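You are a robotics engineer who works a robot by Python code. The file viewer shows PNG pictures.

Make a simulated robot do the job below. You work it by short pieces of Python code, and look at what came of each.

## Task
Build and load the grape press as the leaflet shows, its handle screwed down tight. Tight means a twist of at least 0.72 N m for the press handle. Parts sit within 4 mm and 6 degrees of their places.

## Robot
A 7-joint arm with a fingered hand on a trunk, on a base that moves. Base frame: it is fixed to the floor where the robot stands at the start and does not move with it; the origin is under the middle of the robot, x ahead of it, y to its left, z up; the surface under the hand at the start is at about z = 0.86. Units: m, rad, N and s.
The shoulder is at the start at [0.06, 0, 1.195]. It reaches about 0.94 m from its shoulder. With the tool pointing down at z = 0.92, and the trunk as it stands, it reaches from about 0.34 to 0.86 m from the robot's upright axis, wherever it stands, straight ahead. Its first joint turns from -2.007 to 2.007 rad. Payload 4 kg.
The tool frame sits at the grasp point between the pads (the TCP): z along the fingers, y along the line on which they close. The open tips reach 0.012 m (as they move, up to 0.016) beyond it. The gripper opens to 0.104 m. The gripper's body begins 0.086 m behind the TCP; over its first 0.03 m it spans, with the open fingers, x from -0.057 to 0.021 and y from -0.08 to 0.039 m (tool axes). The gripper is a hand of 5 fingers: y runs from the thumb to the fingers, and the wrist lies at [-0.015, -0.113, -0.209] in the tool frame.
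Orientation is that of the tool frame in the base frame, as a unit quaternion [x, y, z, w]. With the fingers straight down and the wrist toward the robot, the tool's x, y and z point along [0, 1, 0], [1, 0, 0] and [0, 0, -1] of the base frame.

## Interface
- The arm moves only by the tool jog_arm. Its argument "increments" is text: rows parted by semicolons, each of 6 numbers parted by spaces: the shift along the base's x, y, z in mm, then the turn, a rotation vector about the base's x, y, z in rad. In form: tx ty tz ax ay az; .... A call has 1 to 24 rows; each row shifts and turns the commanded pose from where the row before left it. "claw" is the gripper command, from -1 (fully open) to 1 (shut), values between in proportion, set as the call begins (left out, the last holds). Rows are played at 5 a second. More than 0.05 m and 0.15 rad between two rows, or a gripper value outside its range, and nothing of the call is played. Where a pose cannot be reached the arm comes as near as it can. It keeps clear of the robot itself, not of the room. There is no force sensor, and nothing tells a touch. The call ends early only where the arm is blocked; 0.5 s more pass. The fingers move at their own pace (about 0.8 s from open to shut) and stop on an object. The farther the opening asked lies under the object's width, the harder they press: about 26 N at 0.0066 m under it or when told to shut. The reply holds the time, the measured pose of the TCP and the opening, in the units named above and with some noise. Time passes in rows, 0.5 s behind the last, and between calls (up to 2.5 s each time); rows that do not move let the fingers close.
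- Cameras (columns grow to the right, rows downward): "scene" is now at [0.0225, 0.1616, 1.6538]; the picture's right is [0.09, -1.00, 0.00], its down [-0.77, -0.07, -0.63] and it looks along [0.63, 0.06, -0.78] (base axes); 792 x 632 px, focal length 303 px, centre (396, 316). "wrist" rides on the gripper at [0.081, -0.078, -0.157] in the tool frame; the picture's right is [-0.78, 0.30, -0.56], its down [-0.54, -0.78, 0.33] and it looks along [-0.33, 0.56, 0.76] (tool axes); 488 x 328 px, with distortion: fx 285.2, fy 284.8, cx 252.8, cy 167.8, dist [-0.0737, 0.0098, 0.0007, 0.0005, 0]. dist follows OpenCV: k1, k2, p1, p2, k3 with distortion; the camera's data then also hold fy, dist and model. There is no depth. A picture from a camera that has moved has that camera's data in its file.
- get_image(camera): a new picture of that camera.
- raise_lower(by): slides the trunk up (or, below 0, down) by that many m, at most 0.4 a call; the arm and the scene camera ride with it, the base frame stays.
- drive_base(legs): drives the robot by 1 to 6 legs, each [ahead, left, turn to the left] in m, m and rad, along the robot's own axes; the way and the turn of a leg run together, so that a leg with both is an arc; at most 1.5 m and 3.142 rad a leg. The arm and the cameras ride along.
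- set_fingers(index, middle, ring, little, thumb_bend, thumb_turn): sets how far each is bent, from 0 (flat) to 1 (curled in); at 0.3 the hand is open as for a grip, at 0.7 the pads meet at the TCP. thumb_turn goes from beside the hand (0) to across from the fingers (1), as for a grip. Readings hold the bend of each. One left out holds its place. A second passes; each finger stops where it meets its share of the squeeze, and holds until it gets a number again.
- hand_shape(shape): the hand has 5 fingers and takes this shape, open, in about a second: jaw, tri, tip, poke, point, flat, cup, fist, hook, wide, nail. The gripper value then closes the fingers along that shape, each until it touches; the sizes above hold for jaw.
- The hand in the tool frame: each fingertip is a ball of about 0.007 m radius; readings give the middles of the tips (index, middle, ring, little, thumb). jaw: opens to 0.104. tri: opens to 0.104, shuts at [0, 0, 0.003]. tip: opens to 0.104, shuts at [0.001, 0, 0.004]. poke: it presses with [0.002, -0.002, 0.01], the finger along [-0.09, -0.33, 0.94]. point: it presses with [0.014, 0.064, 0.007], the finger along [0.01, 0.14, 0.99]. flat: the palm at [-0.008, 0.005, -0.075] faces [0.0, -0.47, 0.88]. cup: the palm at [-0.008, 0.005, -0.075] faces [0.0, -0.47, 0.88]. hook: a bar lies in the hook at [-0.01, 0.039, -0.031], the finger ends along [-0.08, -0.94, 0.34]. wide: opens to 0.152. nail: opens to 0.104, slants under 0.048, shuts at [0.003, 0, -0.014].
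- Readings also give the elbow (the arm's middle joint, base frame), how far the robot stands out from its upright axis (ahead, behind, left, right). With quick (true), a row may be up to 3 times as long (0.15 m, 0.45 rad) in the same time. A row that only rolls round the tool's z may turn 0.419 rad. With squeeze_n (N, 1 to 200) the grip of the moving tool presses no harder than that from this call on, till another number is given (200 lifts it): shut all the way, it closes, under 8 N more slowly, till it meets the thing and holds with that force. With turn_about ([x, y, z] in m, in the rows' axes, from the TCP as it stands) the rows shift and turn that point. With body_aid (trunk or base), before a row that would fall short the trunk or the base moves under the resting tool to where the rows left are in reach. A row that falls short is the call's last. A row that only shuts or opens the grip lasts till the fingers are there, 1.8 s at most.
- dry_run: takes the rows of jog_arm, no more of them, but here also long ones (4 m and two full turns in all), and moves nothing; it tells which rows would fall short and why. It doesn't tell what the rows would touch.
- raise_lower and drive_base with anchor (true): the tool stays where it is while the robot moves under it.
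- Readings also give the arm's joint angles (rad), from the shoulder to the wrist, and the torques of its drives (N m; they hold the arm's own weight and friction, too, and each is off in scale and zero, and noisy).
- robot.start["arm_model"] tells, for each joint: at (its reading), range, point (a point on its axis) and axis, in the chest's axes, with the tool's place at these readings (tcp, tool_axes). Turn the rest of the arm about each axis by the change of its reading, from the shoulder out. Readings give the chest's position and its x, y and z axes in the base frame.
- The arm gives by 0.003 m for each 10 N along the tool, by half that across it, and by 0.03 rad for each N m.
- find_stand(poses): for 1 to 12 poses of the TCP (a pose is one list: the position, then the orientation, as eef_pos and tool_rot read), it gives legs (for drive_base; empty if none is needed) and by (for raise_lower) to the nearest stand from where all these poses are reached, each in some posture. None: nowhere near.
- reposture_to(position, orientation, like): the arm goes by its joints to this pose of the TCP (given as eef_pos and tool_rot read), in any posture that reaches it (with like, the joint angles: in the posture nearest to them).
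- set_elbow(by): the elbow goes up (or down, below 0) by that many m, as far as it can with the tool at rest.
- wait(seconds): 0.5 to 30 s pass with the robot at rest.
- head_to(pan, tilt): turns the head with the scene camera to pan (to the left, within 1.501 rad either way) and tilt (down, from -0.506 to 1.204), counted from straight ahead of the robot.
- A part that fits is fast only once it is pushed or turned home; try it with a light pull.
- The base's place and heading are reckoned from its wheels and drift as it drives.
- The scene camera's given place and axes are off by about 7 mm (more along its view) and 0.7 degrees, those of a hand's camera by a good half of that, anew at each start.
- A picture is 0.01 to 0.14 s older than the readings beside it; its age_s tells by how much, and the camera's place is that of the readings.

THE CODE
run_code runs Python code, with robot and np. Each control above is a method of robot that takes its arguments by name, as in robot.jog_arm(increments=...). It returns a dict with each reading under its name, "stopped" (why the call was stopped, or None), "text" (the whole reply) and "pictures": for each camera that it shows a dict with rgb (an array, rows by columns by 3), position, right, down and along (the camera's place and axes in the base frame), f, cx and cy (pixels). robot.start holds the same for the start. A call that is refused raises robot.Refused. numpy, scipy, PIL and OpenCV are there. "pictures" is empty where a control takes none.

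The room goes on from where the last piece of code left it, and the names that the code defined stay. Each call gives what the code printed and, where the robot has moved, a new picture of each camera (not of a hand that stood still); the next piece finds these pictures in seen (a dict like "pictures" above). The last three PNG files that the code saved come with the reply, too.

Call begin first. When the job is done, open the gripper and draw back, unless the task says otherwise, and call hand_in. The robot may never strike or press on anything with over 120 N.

Request:
begin()

```text
The code runs in /workdir/runs/start0.
time: 0.0
eef_pos: [0.5103, -0.0026, 1.1827]
tool_rot: [0.707, 0.707, 0.0, -0.002]
gripper_width: 0.1033
shape: jaw
bend: [0.3, 0.3, 0.3, 0.3, 0.3, 0.97]
fingertips: [[0.0063, 0.0587, 0.0032], [-0.0109, 0.0588, 0.003], [-0.0275, 0.0593, 0.0003], [-0.0424, 0.0574, -0.0191], [-0.0001, -0.059, 0.0025]]
joint angles: [-0.134, 0.063, -0.195, 1.958, 0.099, 0.48, -0.131]
joint torques: [-0.51, -6.28, 0.46, -7.9, 0.1, -1.17, -0.13]
elbow: [0.0795, 0.0017, 1.5424]
trunk travel left (down, up): [-0.775, 0.215]
robot x, y, heading: [0.001, -0.0018, 0.002]
stands out: [0.587, 0.276, 0.276, 0.276]
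chest position: [0.0009, 0.0005, 1.1937]
chest axes: [[1.0, 0.0, -0.0009], [0.0, 1.0, -0.0006], [0.0009, 0.0006, 1.0]]
head pan, tilt: [0.094, 0.887]
at 0 s; pictures: scene, wrist
```

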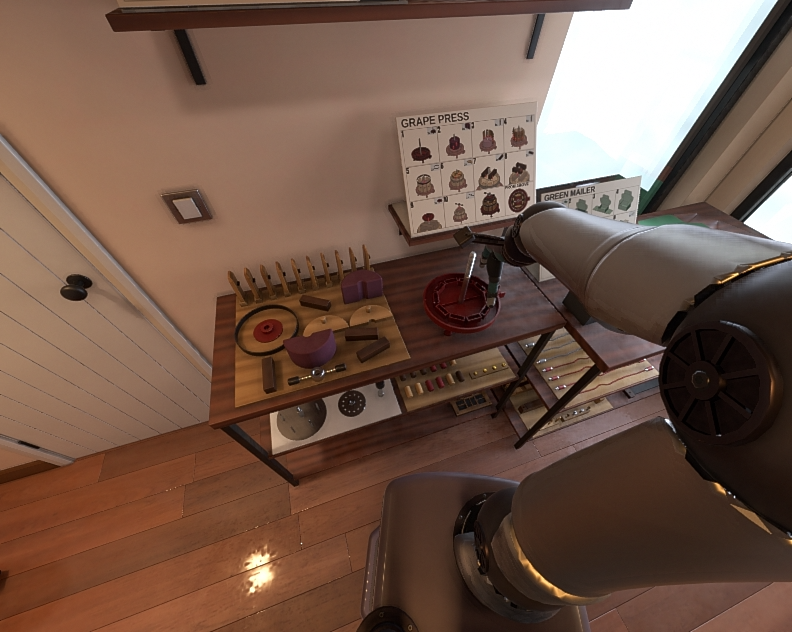

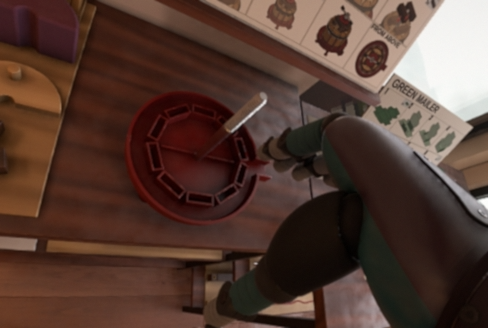

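```python
from PIL import Image
import cv2, os
print(robot.start.keys())
print(robot.start['arm_model'])
P=robot.start['pictures']
for k,v in P.items():
    print(k,{kk:(vv if kk!='rgb' else vv.shape) for kk,vv in v.items()})
im=P['scene']['rgb']
def crop(im,x0,y0,x1,y1,s,name):
    c=Image.fromarray(im[y0:y1,x0:x1]).resize((int((x1-x0)*s),int((y1-y0)*s)),Image.BICUBIC); c.save(name)
crop(im,385,95,545,245,6,'a.png')
crop(im,215,230,515,420,4,'b.png')
```

```text
dict_keys(['stopped', 'text', 'time', 'eef_pos', 'tool_rot', 'gripper_width', 'shape', 'bend', 'fingertips', 'joint angles', 'joint torques', 'elbow', 'trunk travel left (down, up)', 'robot x, y, heading', 'stands out', 'chest position', 'chest axes', 'head pan, tilt', 'pictures', 'arm_model'])
{'at': [-0.13369, 0.06196, -0.19478, 1.95791, 0.10001, 0.47979, -0.13003], 'range': [[-1.95477, 1.95477], [-0.31416, 2.70526], [-2.56563, 2.56563], [0.03491, 2.6529], [-2.86234, 2.86234], [-2.00713, 2.00713], [-3.00197, 3.00197]], 'point': [[0.059, -0.0007, -0.0998], [0.0589, -0.0007, 0.0002], [0.0653, 0.0001, 0.105], [0.0801, 0.0019, 0.3495], [0.1809, -0.0047, 0.3011], [0.3951, -0.0189, 0.1982], [0.4372, -0.0188, 0.1423]], 'axis': [[0.0009, 0.0006, -1.0], [-0.1333, 0.9911, 0.0005], [0.0605, 0.0076, 0.9981], [0.0606, 0.9981, -0.0113], [0.8998, -0.0595, -0.4323], [0.1034, 0.9915, 0.0788], [0.6025, 0.0006, -0.7981]], 'slides': [False, False, False, False, False, False, False], 'tcp': [0.5087, -0.0037, -0.0109], 'tool_axes': [[-0.0001, 1.0, 0.0007], [1.0, 0.0001, 0.0008], [0.0008, 0.0007, -1.0]]}
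scene {'position': array([0.0225, 0.1616, 1.6538]), 'right': array([ 9.440e-02, -9.955e-01,  5.000e-04]), 'down': array([-0.7722, -0.0735, -0.6312]), 'along': array([ 0.6284,  0.0592, -0.7757]), 'f': 303.4, 'cx': 396.0, 'cy': 316.0, 'age_s': 0.042, 'rgb': (632, 792, 3)}
wrist {'position': array([0.4336, 0.0787, 1.3415]), 'right': array([ 0.298 , -0.7756,  0.5565]), 'down': array([-0.7768, -0.5358, -0.3308]), 'along': array([ 0.5548, -0.3337, -0.7622]), 'f': 285.2, 'cx': 252.8, 'cy': 167.8, 'fy': 284.8, 'dist': array([-0.0737,  0.0098,  0.0007,  0.0005,  0.    ]), 'model': 'radial', 'age_s': 0.047, 'rgb': (328, 488, 3)}
at 0 s; pictures: a.png, b.png
```

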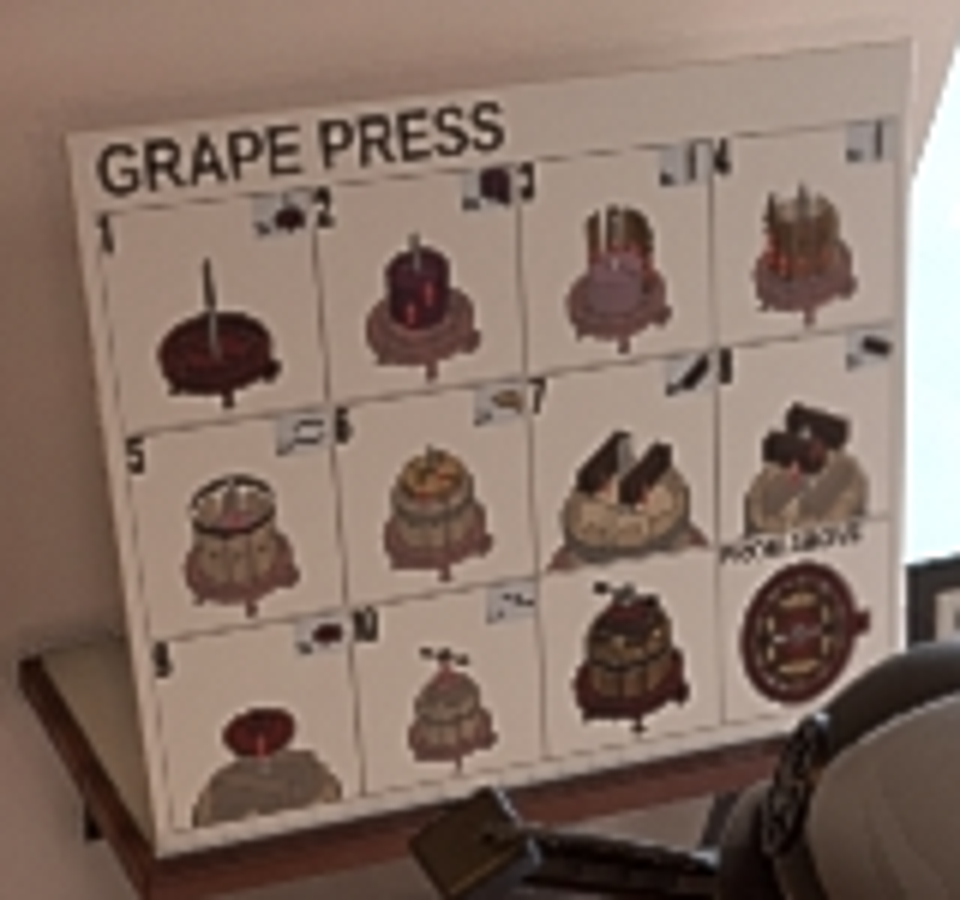

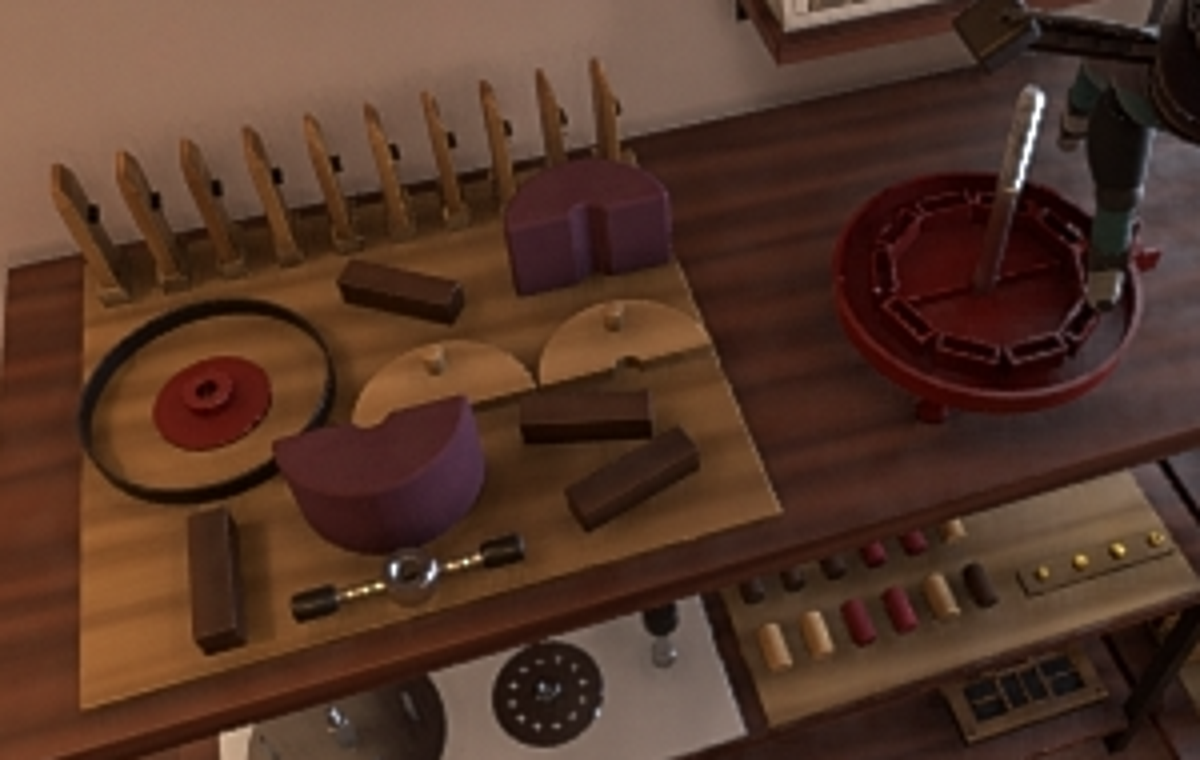

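```python
from scipy.spatial.transform import Rotation as Rot
np.set_printoptions(precision=4,suppress=True,linewidth=150)
def ray(c,u,v):
    if 'dist' in c and c['dist'] is not None:
        K=np.array([[c['f'],0,c['cx']],[0,c.get('fy',c['f']),c['cy']],[0,0,1]])
        p=cv2.undistortPoints(np.array([[[u,v]]],float),K,np.array(c['dist'],float))[0,0]
        x,y=p
    else:
        x=(u-c['cx'])/c['f'];y=(v-c['cy'])/c['f']
    d=np.array(c['along'])+x*np.array(c['right'])+y*np.array(c['down'])
    return np.array(c['position'],float),d/np.linalg.norm(d)
def onz(c,u,v,z):
    o,d=ray(c,u,v); return o+d*(z-o[2])/d[2]
def onx(c,u,v,x):
    o,d=ray(c,u,v); return o+d*(x-o[0])/d[0]
def proj(c,p):
    p=np.atleast_2d(np.array(p,float))-np.array(c['position'])
    X=p@np.array(c['right']);Y=p@np.array(c['down']);Z=p@np.array(c['along'])
    x=X/Z;y=Y/Z
    if 'dist' in c and c['dist'] is not None:
        k1,k2,p1,p2,k3=c['dist'];r2=x*x+y*y
        rad=1+k1*r2+k2*r2*r2+k3*r2**3
        x,y=x*rad+2*p1*x*y+p2*(r2+2*x*x), y*rad+p1*(r2+2*y*y)+2*p2*x*y
    return np.stack([c['f']*x+c['cx'],c.get('fy',c['f'])*y+c['cy']],-1)
def tri(obs):
    A=np.zeros((3,3));b=np.zeros(3)
    for c,u,v in obs:
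        o,d=ray(c,u,v);M=np.eye(3)-np.outer(d,d);A+=M;b+=M@o
    p=np.linalg.solve(A,b)
    return p,[np.round(proj(c,p)[0]-[u,v],1) for c,u,v in obs]
S=P['scene'];W=P['wrist']
for n,(u,v) in dict(tl=(217,296),bl=(209,425),br=(566,322),board_bl=(235,407),board_br=(410,358),board_tl=(236,293),press=(461,302)).items():
    print(n,onz(S,u,v,0.86))
print('rod top',tri([(S,473,253),(W,263,96)]))
print('rod bot',tri([(S,461,302),(W,200,157)]))
print('board br',tri([(S,410,358),(W,38,216)]))
print('leaf br',tri([(S,535,218),(W,377,92)]))
for u,v in [(411,238),(396,117),(537,102)]:
    print(onx(S,u,v,0.75),onx(S,u,v,0.8))
print(robot.start['text'])
```

```text
tl [0.6966 0.8657 0.86  ]
bl [0.2543 0.6733 0.86  ]
br [ 0.6935 -0.3422  0.86  ]
board_bl [0.3076 0.6266 0.86  ]
board_br [0.5062 0.1644 0.86  ]
board_tl [0.7171 0.8046 0.86  ]
press [0.7501 0.0014 0.86  ]
rod top (array([0.5599, 0.0425, 1.23  ]), [array([ 0.8, -0.8]), array([-4. ,  0.9])])
rod bot (array([0.6888, 0.006 , 0.9285]), [array([ 2.9, -0.1]), array([-4.8, -2.6])])
board br (array([0.5067, 0.1571, 0.8541]), [array([2.3, 1.1]), array([-4. , -4.1])])
leaf br (array([ 0.8569, -0.1745,  1.1386]), [array([-0.4, -0.8]), array([-0.4,  1.6])])
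[0.75   0.1869 1.1172] [0.8    0.1886 1.0803]
[0.75   0.2305 1.4219] [0.8    0.2352 1.406 ]
[ 0.75   -0.0486  1.4564] [ 0.8    -0.063   1.4428]
time: 0.0
eef_pos: [0.5103, -0.0026, 1.1827]
tool_rot: [0.707, 0.707, 0.0, -0.002]
gripper_width: 0.1033
shape: jaw
bend: [0.3, 0.3, 0.3, 0.3, 0.3, 0.97]
fingertips: [[0.0063, 0.0587, 0.0032], [-0.0109, 0.0588, 0.003], [-0.0275, 0.0593, 0.0003], [-0.0424, 0.0574, -0.0191], [-0.0001, -0.059, 0.0025]]
joint angles: [-0.134, 0.063, -0.195, 1.958, 0.099, 0.48, -0.131]
joint torques: [-0.51, -6.28, 0.46, -7.9, 0.1, -1.17, -0.13]
elbow: [0.0795, 0.0017, 1.5424]
trunk travel left (down, up): [-0.775, 0.215]
robot x, y, heading: [0.001, -0.0018, 0.002]
stands out: [0.587, 0.276, 0.276, 0.276]
chest position: [0.0009, 0.0005, 1.1937]
chest axes: [[1.0, 0.0, -0.0009], [0.0, 1.0, -0.0006], [0.0009, 0.0006, 1.0]]
head pan, tilt: [0.094, 0.887]
at 0 s; pictures: none, as the robot has not moved
```

```python
LAST={'r':robot.start}
def upd(r):
    LAST['r']=r; return r
def pose():
    r=LAST['r']; return np.array(r['eef_pos'],float),Rot.from_quat(r['tool_rot'])
R0=Rot.from_matrix(np.array([[0,1,0],[1,0,0],[0,0,-1]],float).T)
CAMP=np.array([0.081,-0.078,-0.157])
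_p,_R=pose()
CAMP=_R.inv().apply(W['position']-_p)
CAMR=_R.inv()*Rot.from_matrix(np.array([W['right'],W['down'],W['along']]).T)
print(CAMP,CAMR.as_matrix().T)
def rows_between(p0,R_0,p1,R_1,step=0.04,astep=0.12,nmin=1):
    d=np.array(p1)-p0; rv=(R_1*R_0.inv()).as_rotvec()
    n=int(max(nmin,np.ceil(np.linalg.norm(d)/step),np.ceil(np.linalg.norm(rv)/astep)))
    return [np.r_[d/n*1000,rv/n] for i in range(n)]
def fmt(rows):
    return '; '.join(' '.join(f'{x:.2f}' if i<3 else f'{x:.5f}' for i,x in enumerate(r)) for r in rows)
def dry(p1,R_1):
    p0,R_0=pose()
    r=robot.dry_run(increments=fmt(rows_between(p0,R_0,p1,R_1,0.08,0.25)))
    return r['text']
def Rz(deg): return Rot.from_rotvec([0,0,np.radians(deg)])
def Ry(deg): return Rot.from_rotvec([0,np.radians(deg),0])
def Rx(deg): return Rot.from_rotvec([np.radians(deg),0,0])
Rl=Rz(15)*Ry(-40)*R0
print((Rl*CAMR).as_matrix().T, Rl.apply(CAMP))
pc=np.array([0.52,0.03,1.33])
pt=pc-Rl.apply(CAMP);print(pt)
print(dry(pt,Rl))
```

```text
[ 0.0817 -0.0771 -0.1584] [[-0.774   0.2964 -0.5595]
 [-0.5368 -0.7759  0.3315]
 [-0.3359  0.5569  0.7596]]
[[ 0.0723 -0.7819  0.6191]
 [-0.2294 -0.6172 -0.7527]
 [ 0.9707 -0.0876 -0.2239]] [-0.1766  0.0373  0.0717]
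[ 0.6966 -0.0073  1.2583]
every row is in reach
fingertips at the last pose, as now bent (base frame): [[0.739, 0.01, 1.294], [0.745, -0.006, 1.294], [0.747, -0.023, 1.297], [0.737, -0.041, 1.311], [0.654, -0.019, 1.22]]
at 0 s; pictures: scene, wrist
```

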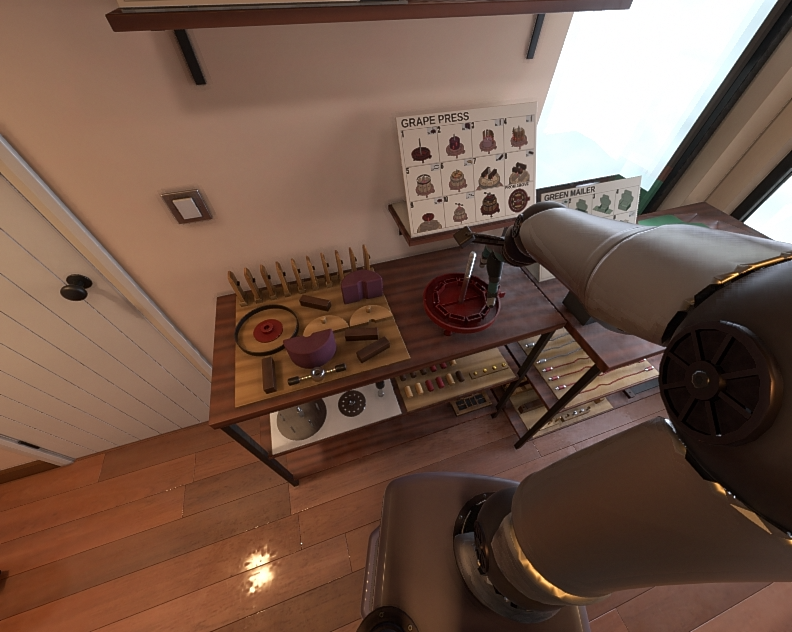

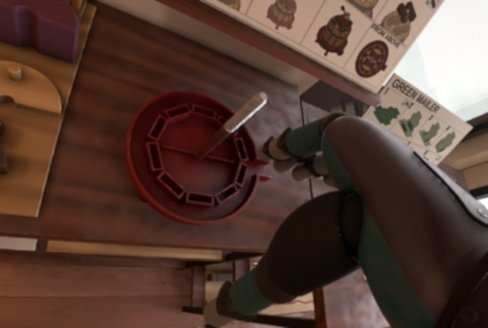

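```python
def jog(rows,**kw):
    r=None
    for i in range(0,len(rows),24):
        r=upd(robot.jog_arm(increments=fmt(rows[i:i+24]),**kw))
        if r['stopped']:
            print('STOPPED:',r['stopped']); break
    return r
def goto(p1,R_1=None,step=0.04,astep=0.12,nmin=1,verbose=True,**kw):
    p0,R_0=pose()
    if R_1 is None: R_1=R_0
    r=jog(rows_between(p0,R_0,p1,R_1,step,astep,nmin),**kw)
    p,R=pose()
    if verbose: print('at',p,'err mm',np.round((p-p1)*1000,1),'rot err deg',np.round(np.degrees((R*R_1.inv()).as_rotvec()),1),'w',r['gripper_width'])
    return r
def pic(cam):
    r=robot.get_image(camera=cam); 
    return r['pictures'][cam]
def virt(c,along,up,f,w,h,name=None,gain=1.0):
    # re-render picture as a pinhole camera at same place
    a=np.array(along,float);a/=np.linalg.norm(a)
    rt=np.cross(a,up);rt/=np.linalg.norm(rt);dn=np.cross(a,rt)
    u,v=np.meshgrid(np.arange(w),np.arange(h))
    d=a+((u-w/2)/f)[...,None]*rt+((v-h/2)/f)[...,None]*dn
    uv=proj(c,d.reshape(-1,3)+c['position']).reshape(h,w,2).astype(np.float32)
    out=cv2.remap(c['rgb'],uv[...,0],uv[...,1],cv2.INTER_CUBIC)
    out=np.clip(out*float(gain),0,255).astype(np.uint8)
    if name: Image.fromarray(out).save(name)
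    return dict(position=np.array(c['position']),right=rt,down=dn,along=a,f=f,cx=w/2,cy=h/2,rgb=out)
goto([0.51,-0.03,1.28],R0)
pc=np.array([0.50,-0.04,1.36])
goto(pc-Rl.apply(CAMP),Rl)
c=pic('wrist')
virt(c,np.array([0.88,0.02,1.26])-c['position'],[0,0,1],1000,1200,1100,'a.png');
```

```text
at [ 0.5076 -0.0298  1.2801] err mm [-2.4  0.2  0.1] rot err deg [0.  0.2 0. ] w 0.1037
at [ 0.6787 -0.0771  1.2877] err mm [ 2.1  0.2 -0.6] rot err deg [-0.1 -0.3 -0.1] w 0.1037
at 5 s; pictures: scene, wrist, a.png
```

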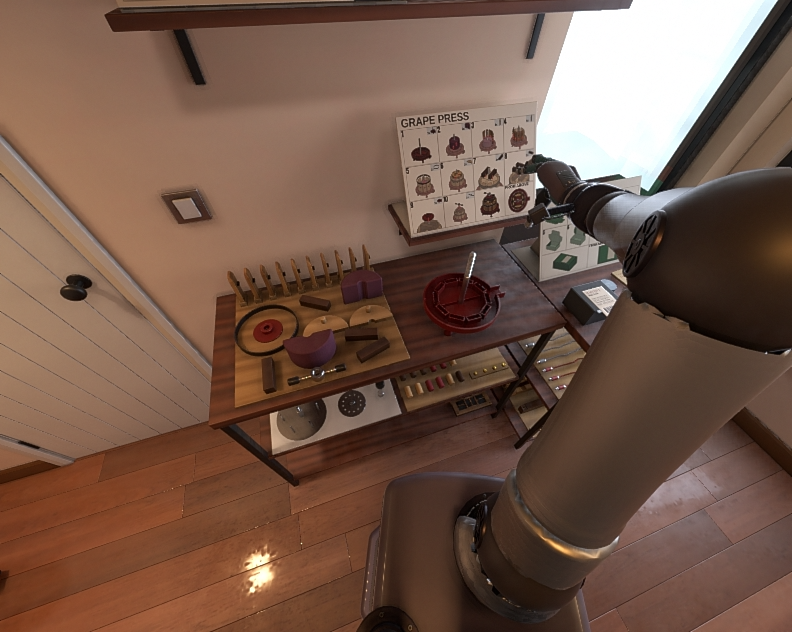

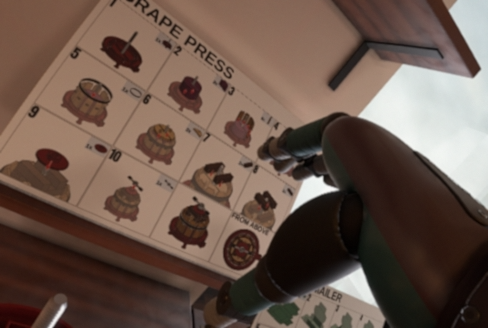

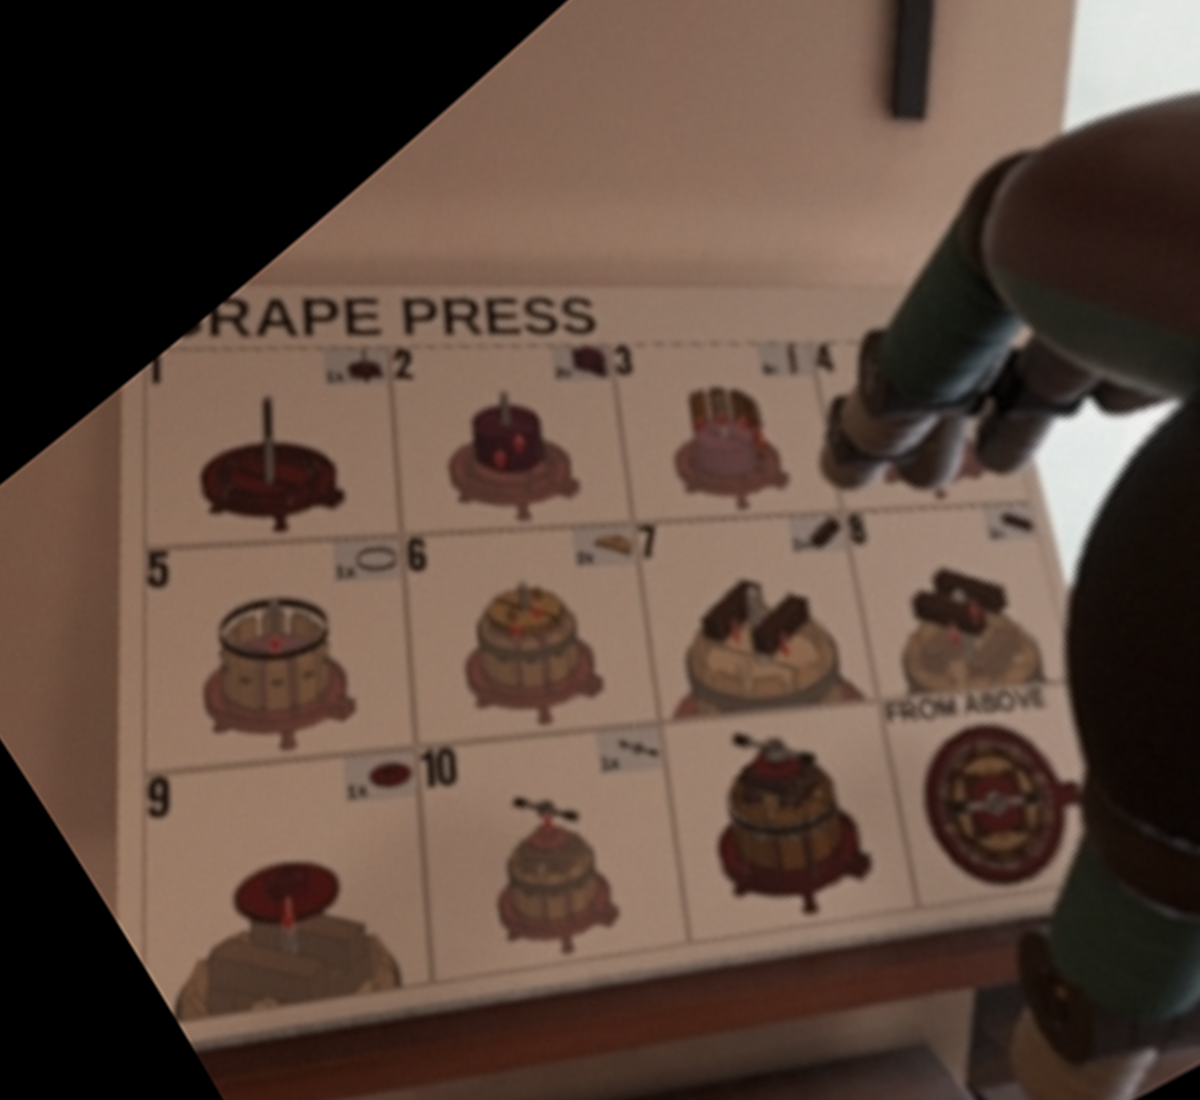

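```python
S=seen['scene']
V=virt(c,np.array([0.88,0.02,1.26])-c['position'],[0,0,1],1000,1200,1100)
def sa(x,y): return (385+x/6-0.5+0.5/6,95+y/6-0.5+0.5/6)
S0=P['scene']
for n,a,b in [('5',(135,455),(157,570)),('9',(163,662),(158,797)),('10',(365,627),(438,768)),('3',(527,182),(624,360)),('7',(540,397),(648,542)),('8',(727,365),(858,530)),('above',(805,632),(995,803)),('bl',(158,857),(120,1050))]:
    print(n,tri([(S0,*sa(*a)),(V,*b)]))
print('rod top',tri([(S,473,253),(c,63,297)]))
```

```text
5 (array([0.883 , 0.2122, 1.2452]), [array([-0.3,  1. ]), array([ 2.2, -5.6])])
9 (array([0.8369, 0.1923, 1.1654]), [array([-0.1,  1.3]), array([ 1.9, -9.4])])
10 (array([0.8902, 0.093 , 1.1592]), [array([-0.2,  1.2]), array([ 1.6, -7.8])])
3 (array([1.024 , 0.0321, 1.3231]), [array([ 0.7, -0.7]), array([-3.5,  3.4])])
7 (array([0.9885, 0.013 , 1.2369]), [array([ 0.1, -0.1]), array([-0.4,  0.5])])
8 (array([ 1.0565, -0.0938,  1.2297]), [array([ 1. , -0.6]), array([-4.8,  3.3])])
above (array([ 1.1576, -0.21  ,  1.0223]), [array([-0.3,  0.3]), array([ 1.1, -1.8])])
bl (array([0.7892, 0.1878, 1.0863]), [array([0.2, 1.1]), array([ 0.4, -9.9])])
rod top (array([0.7151, 0.0057, 1.0995]), [array([1. , 1.5]), array([ 0.7, -5.8])])
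at 5 s; pictures: none, as the robot has not moved
```

```python
c1=c
Rl2=Rz(25)*Ry(-40)*R0
pc=np.array([0.53,0.08,1.33])
goto(pc-Rl2.apply(CAMP),Rl2)
c2=pic('wrist')
V2=virt(c2,np.array([0.88,0.12,1.24])-c2['position'],[0,0,1],900,1200,1100,'a.png');
```

```text
at [0.711  0.0734 1.2587] err mm [ 0.6 -0.5  0.4] rot err deg [ 0.3  0.2 -0. ] w 0.1037
at 7 s; pictures: scene, wrist, a.png
```

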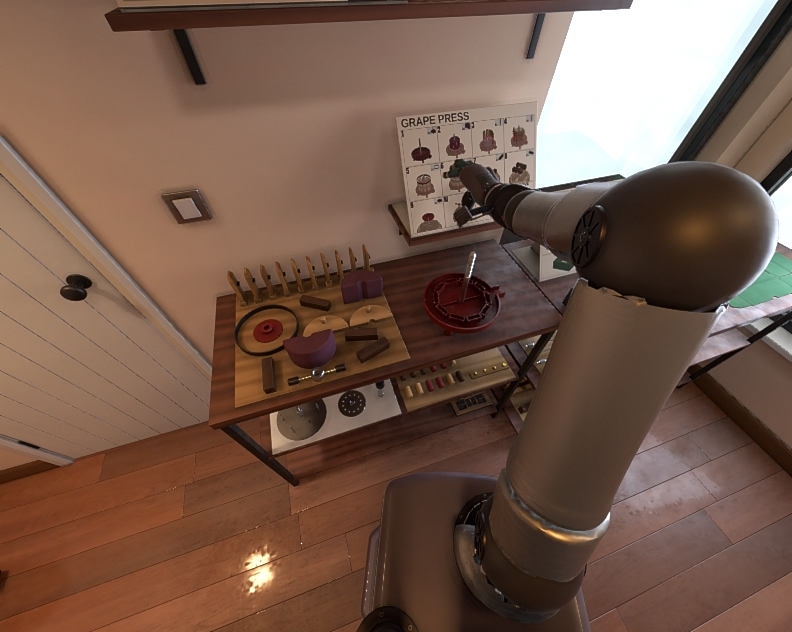

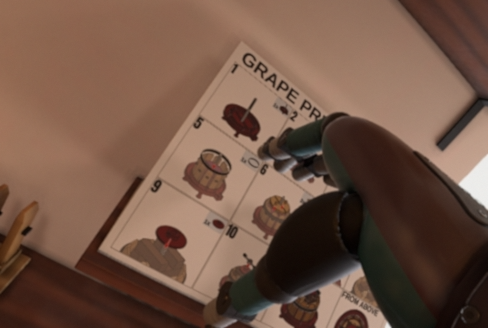

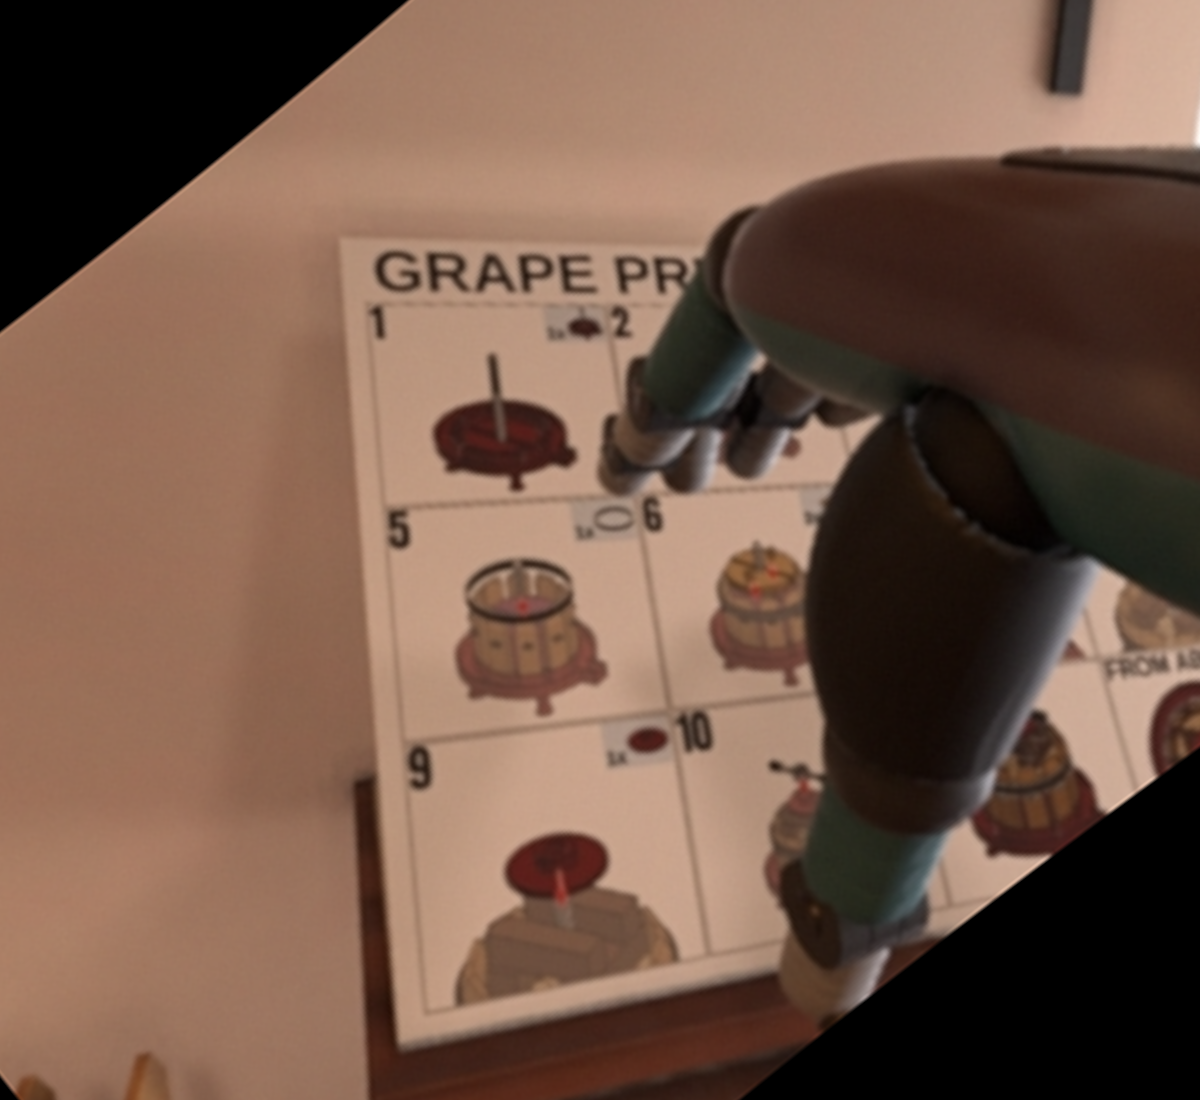

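```python
pts=[]
for n,a,b in [('5',(399,530),(157,570)),('9',(420,768),(158,797)),('10',(695,732),(438,768)),('2',(621,323),(403,365)),('6',(652,515),(416,555)),('F',(1108,668),(888,711)),('foot',(516,485),(280,524))]:
    p,e=tri([(V2,*a),(V,*b)]);pts.append(p);print(n,p,e)
pts=np.array(pts);m=pts.mean(0);u,s,vt=np.linalg.svd(pts-m);print(m,s,vt)
```

```text
5 [0.8539 0.1941 1.2519] [array([0.2, 1.2]), array([-0.2, -1.1])]
9 [0.8132 0.1771 1.175 ] [array([-0. , -0.1]), array([-0. ,  0.1])]
10 [0.8496 0.0799 1.1766] [array([0. , 0.3]), array([-0. , -0.3])]
2 [0.9319 0.1165 1.3281] [array([0.4, 1.7]), array([-0.5, -1.6])]
6 [0.891  0.0997 1.2523] [array([0.1, 0.8]), array([-0.1, -0.8])]
F [ 0.9248 -0.1006  1.181 ] [array([0.1, 0.5]), array([-0.1, -0.5])]
foot [0.8804 0.154  1.2657] [array([0. , 0.2]), array([-0. , -0.2])]
[0.8778 0.103  1.2329] [0.255  0.1565 0.0022] [[ 0.2322 -0.9483 -0.2163]
 [-0.5479  0.0562 -0.8347]
 [ 0.8037  0.3123 -0.5065]]
at 7 s; pictures: none, as the robot has not moved
```

```python
Ln=np.array([0.8037,0.3123,-0.5065]);Lr=np.array([0.362,-0.932,0]);Lu=np.cross(Lr,Ln);print(Lu)
P5=np.array([0.8539,0.1941,1.2519])
def pcen(r,c): return P5+Lr*(0.103*c+0.047)+Lu*(0.089*(1-r)-0.036)
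def rect(c,cen,ex,ey,w,h,res,gain=1.0):
    u,v=np.meshgrid(np.arange(int(w/res)),np.arange(int(h/res)))
    Pp=cen+((u*res-w/2))[...,None]*ex+((v*res-h/2))[...,None]*ey
    uv=proj(c,Pp.reshape(-1,3)).reshape(u.shape+(2,)).astype(np.float32)
    return np.clip(cv2.remap(c['rgb'],uv[...,0],uv[...,1],cv2.INTER_CUBIC)*float(gain),0,255).astype(np.uint8)
Rv=Rz(8)*Ry(-38)*R0
Rc=(Rv*CAMR).as_matrix().T
print('normal in cam',Rc@Ln, 'px',252.8+285*(Rc@Ln)[:2]/(Rc@Ln)[2])
print('TCP depth along normal',-Rv.apply(CAMP)@Ln, 'open finger',(Rv.apply(np.array([0.006,0.066,0.01])-CAMP))@Ln)
jog([np.zeros(6)],claw=1)
LP={}
def viewpanel(r,cc,d=0.235):
    pc=pcen(r,cc)-Ln*d+Lr*0.02-Lu*0.03
    goto(pc-Rv.apply(CAMP),Rv)
    c=pic('wrist');LP[(r,cc)]=c
    return rect(c,pcen(r,cc),Lr,-Lu,0.115,0.1,0.0002,1.3)
a=[viewpanel(1,0),viewpanel(1,1),viewpanel(1,2),viewpanel(1,3)]
Image.fromarray(np.vstack([np.hstack(a[:2]),np.hstack(a[2:])])).save('a.png')
```

```text
[0.4721 0.1834 0.8621]
normal in cam [-0.5616 -0.0736  0.8241] px [ 58.5801 227.3556]
TCP depth along normal 0.1558626140273957 open finger 0.18927799660288117
at [ 0.8257 -0.0131  1.2391] err mm [-0.6 -0.3  2.4] rot err deg [-0.1 -0.3  0.2] w 0.0
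at [ 0.8616 -0.1071  1.2375] err mm [-1.9  1.7  0.8] rot err deg [-0.1  0.5 -0.3] w 0.0
at [ 0.9026 -0.2057  1.2352] err mm [ 1.8 -0.9 -1.5] rot err deg [-0.1 -0.1  0.2] w 0.0
at [ 0.9095 -0.2234  1.2369] err mm [-28.6  77.3   0.2] rot err deg [-0.1 -0.1  0.2] w 0.0
at 16 s; pictures: scene, wrist, a.png
```

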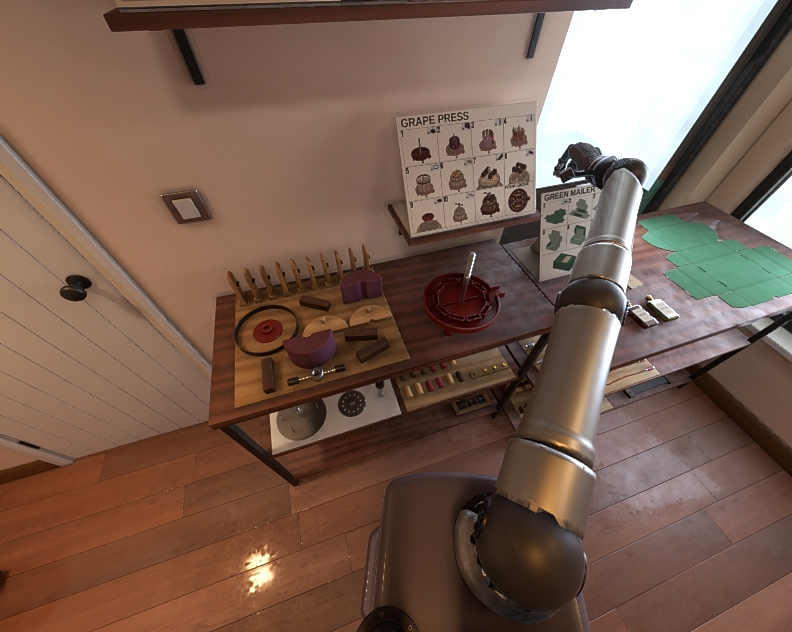

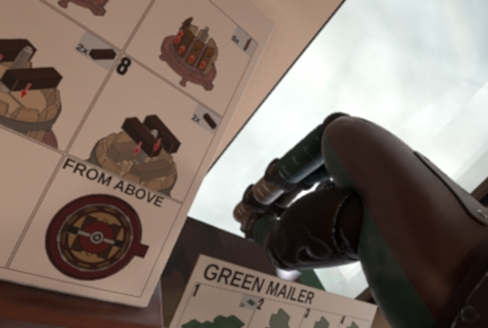

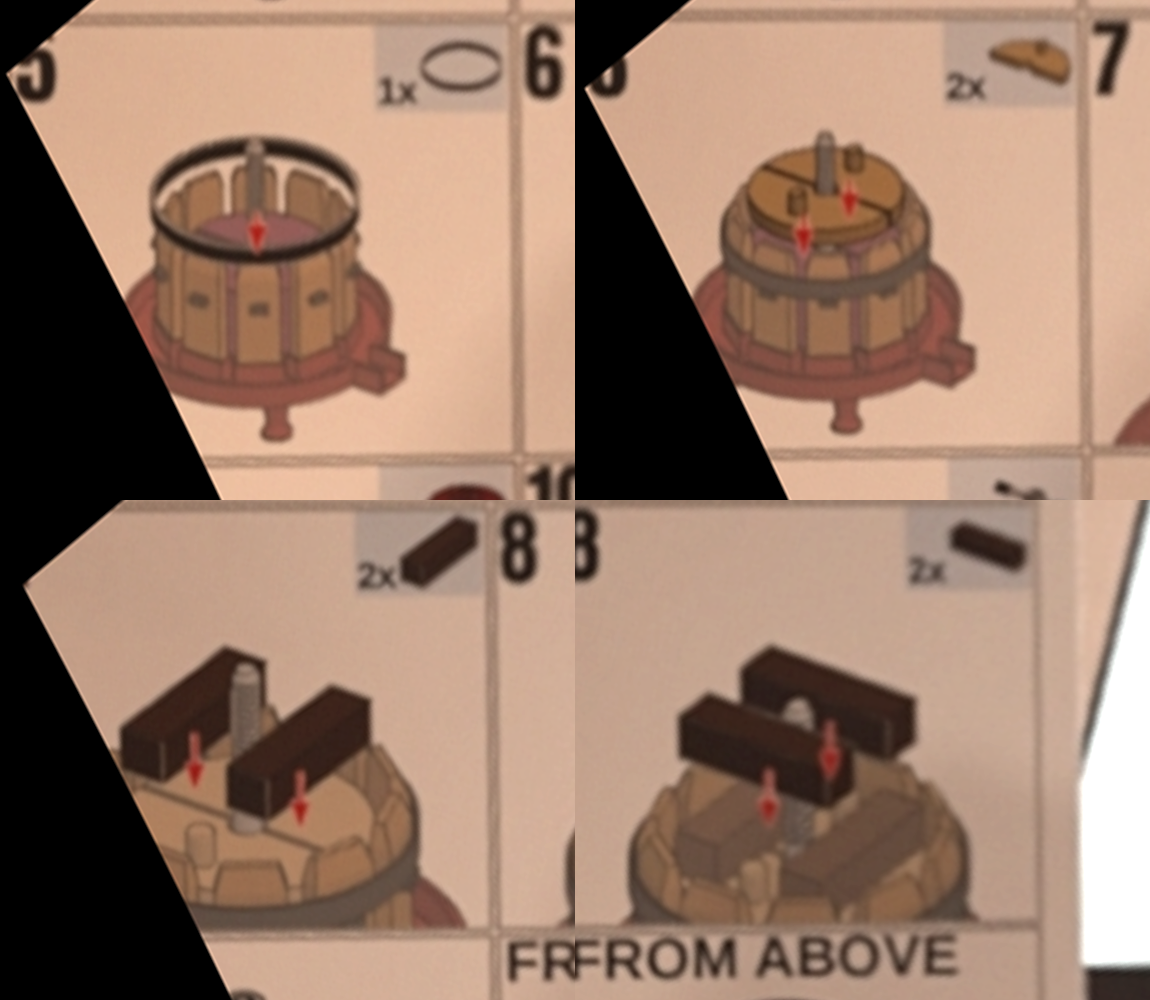

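```python
def viewpanel(r,cc,d=0.21,dr=-0.03,du=-0.02,n=3):
    pc=pcen(r,cc)-Ln*d+Lr*dr+Lu*du
    goto(pc-Rv.apply(CAMP),Rv)
    cs=[pic('wrist') for i in range(n)]
    c=dict(cs[0]);c['rgb']=np.mean([x['rgb'].astype(np.float32) for x in cs],0);LP[(r,cc)]=c
    return rect(c,pcen(r,cc),Lr,-Lu,0.115,0.1,0.0002,1.3)
b=[viewpanel(0,3,dr=-0.07),viewpanel(0,2),viewpanel(0,1),viewpanel(0,0)][::-1]
Image.fromarray(np.vstack([np.hstack(b[:2]),np.hstack(b[2:])])).save('a.png')
b=[viewpanel(2,0,du=0),viewpanel(2,1,du=0),viewpanel(2,2,du=0),viewpanel(2,3,dr=-0.045,du=0)]
Image.fromarray(np.vstack([np.hstack(b[:2]),np.hstack(b[2:])])).save('b.png')
```

```text
at [ 0.91   -0.223   1.2379] err mm [-62.4 -32.1 -71.5] rot err deg [ 0.  -0.  -0.1] w 0.0
at [ 0.9143 -0.2071  1.25  ] err mm [-35.2 -74.9 -59.4] rot err deg [-0.  -0.6 -0.3] w 0.0
at [ 0.9116 -0.0351  1.3108] err mm [-0.7  1.1  1.4] rot err deg [-0.3 -0.2 -0.2] w 0.0
at [0.8752 0.0603 1.3071] err mm [ 0.2  0.5 -2.3] rot err deg [0.1 0.3 0.3] w 0.0
at [0.8001 0.0303 1.1717] err mm [-0.3 -0.5 -1.5] rot err deg [ 0.2  0.1 -0. ] w 0.0
at [ 0.8371 -0.0648  1.1761] err mm [-0.6  0.4  2.9] rot err deg [ 0.2  0.1 -0. ] w 0.0
at [ 0.875  -0.1629  1.1724] err mm [ 0.  -1.7 -0.8] rot err deg [-0.2 -0.2  0.1] w 0.0
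at [ 0.9072 -0.2428  1.1752] err mm [0.4 0.4 2. ] rot err deg [-0.3 -0.2  0.1] w 0.0
at 28 s; pictures: scene, wrist, a.png, b.png
```

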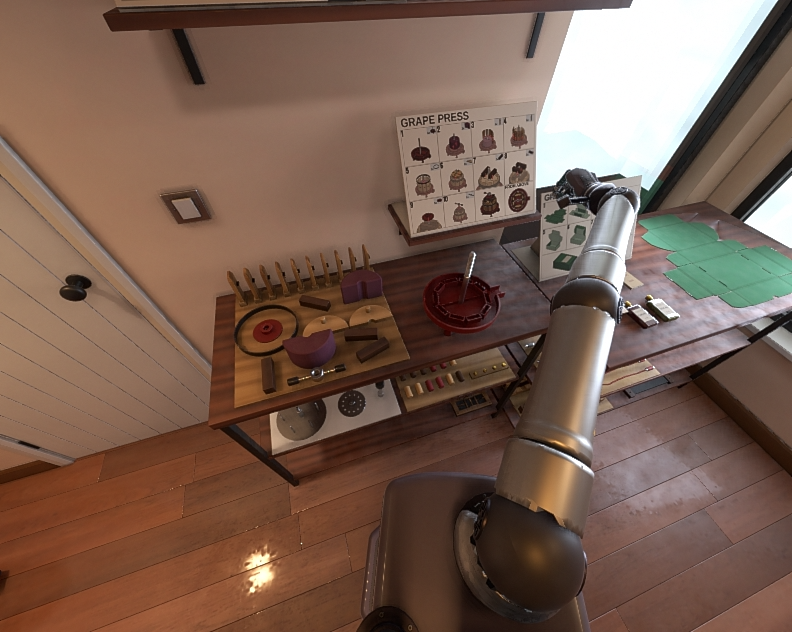

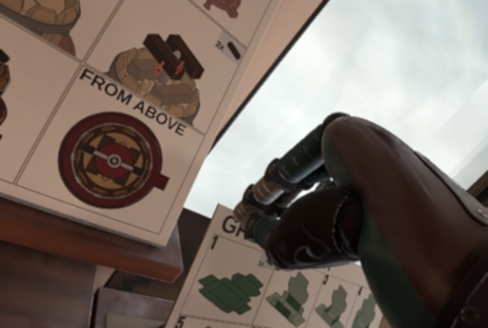

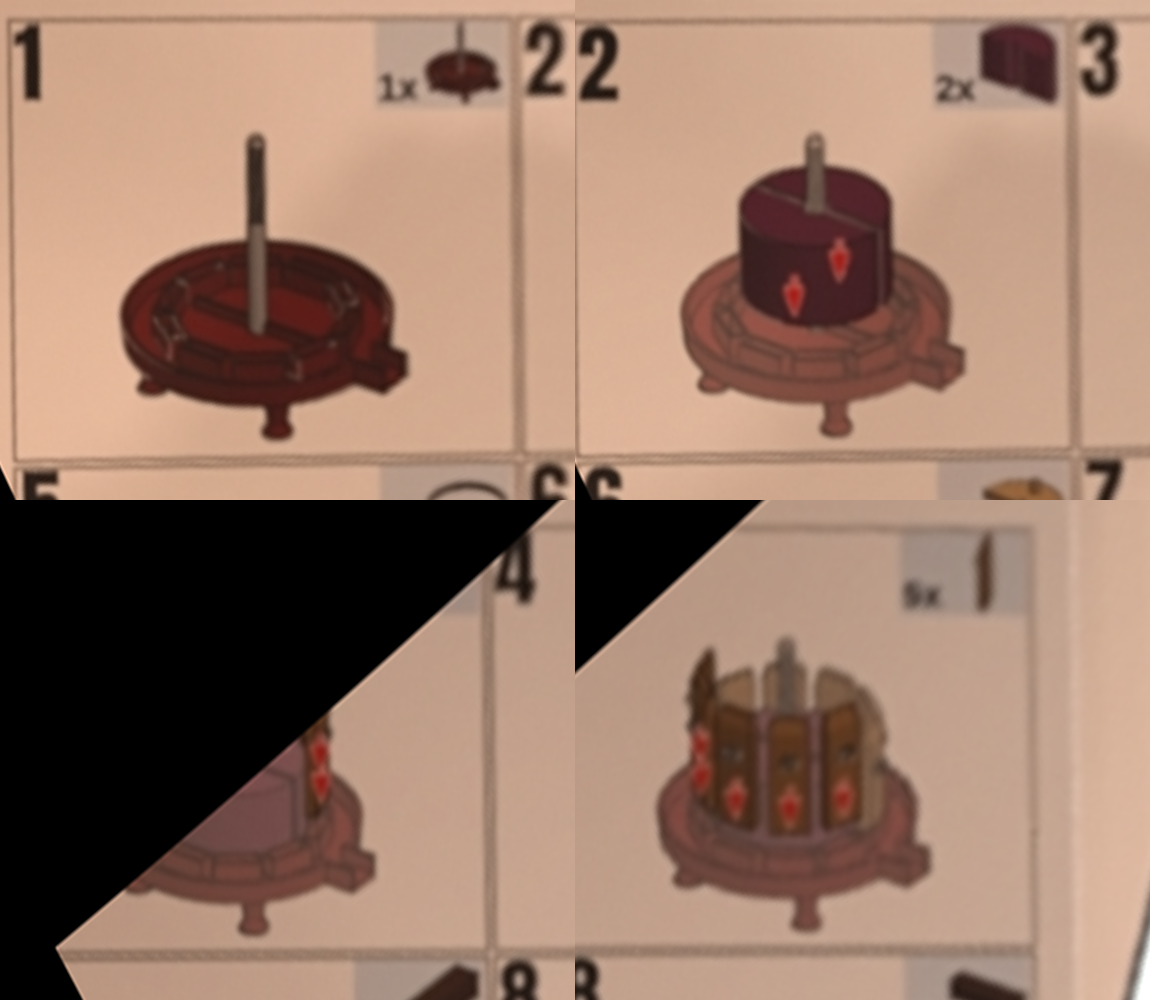

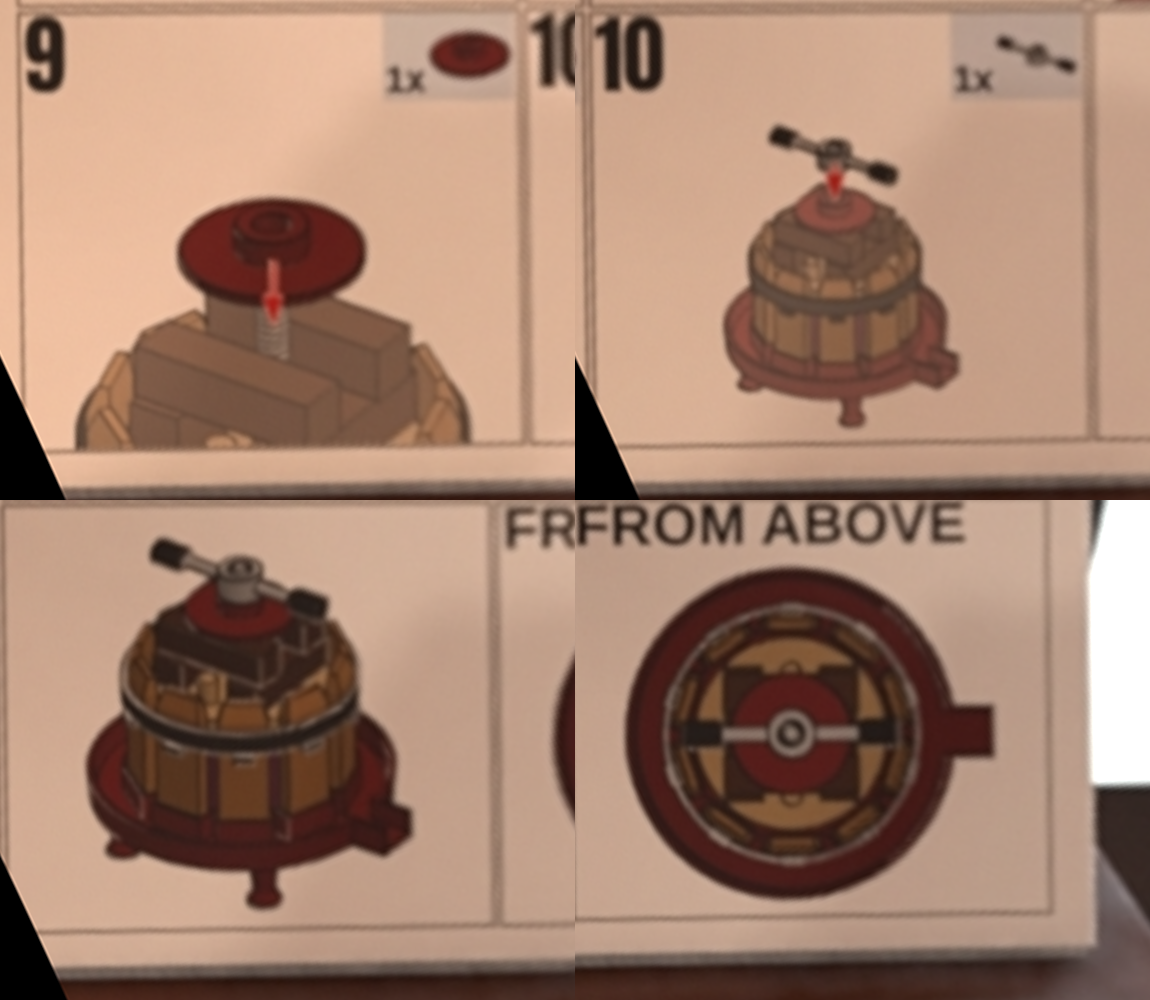

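```python
def gam(a,g=0.6): return (255*(np.clip(a,0,255)/255.)**g).astype(np.uint8)
cs=[pic('wrist') for i in range(6)]
c=dict(cs[0]);c['rgb']=np.mean([x['rgb'].astype(np.float32) for x in cs],0);LP['top']=c
Image.fromarray(gam(rect(c,pcen(2,3)-Lr*0.012+Lu*0.004,Lr,-Lu,0.085,0.08,0.00008,1.5))).save('a.png')
goto([0.87,-0.15,1.2],Rv)
pc=pcen(0,2)-Ln*0.26-Lr*0.06-Lu*0.0
goto(pc-Rv.apply(CAMP),Rv)
cs=[pic('wrist') for i in range(4)]
c=dict(cs[0]);c['rgb']=np.mean([x['rgb'].astype(np.float32) for x in cs],0);LP['3']=c
Image.fromarray(np.hstack([gam(rect(c,pcen(0,2),Lr,-Lu,0.11,0.1,0.00015,1.2),0.8),gam(rect(LP[(0,3)],pcen(0,3),Lr,-Lu,0.11,0.1,0.00015,1.2),0.8)])).save('b.png')
```

```text
at [ 0.8678 -0.1507  1.1963] err mm [-2.2 -0.7 -3.7] rot err deg [0.3 0.3 0.1] w 0.0
at [ 0.9099 -0.1155  1.3542] err mm [2.  0.7 2.2] rot err deg [-0.1 -0.2  0.1] w 0.0
at 31 s; pictures: scene, wrist, a.png, b.png
```

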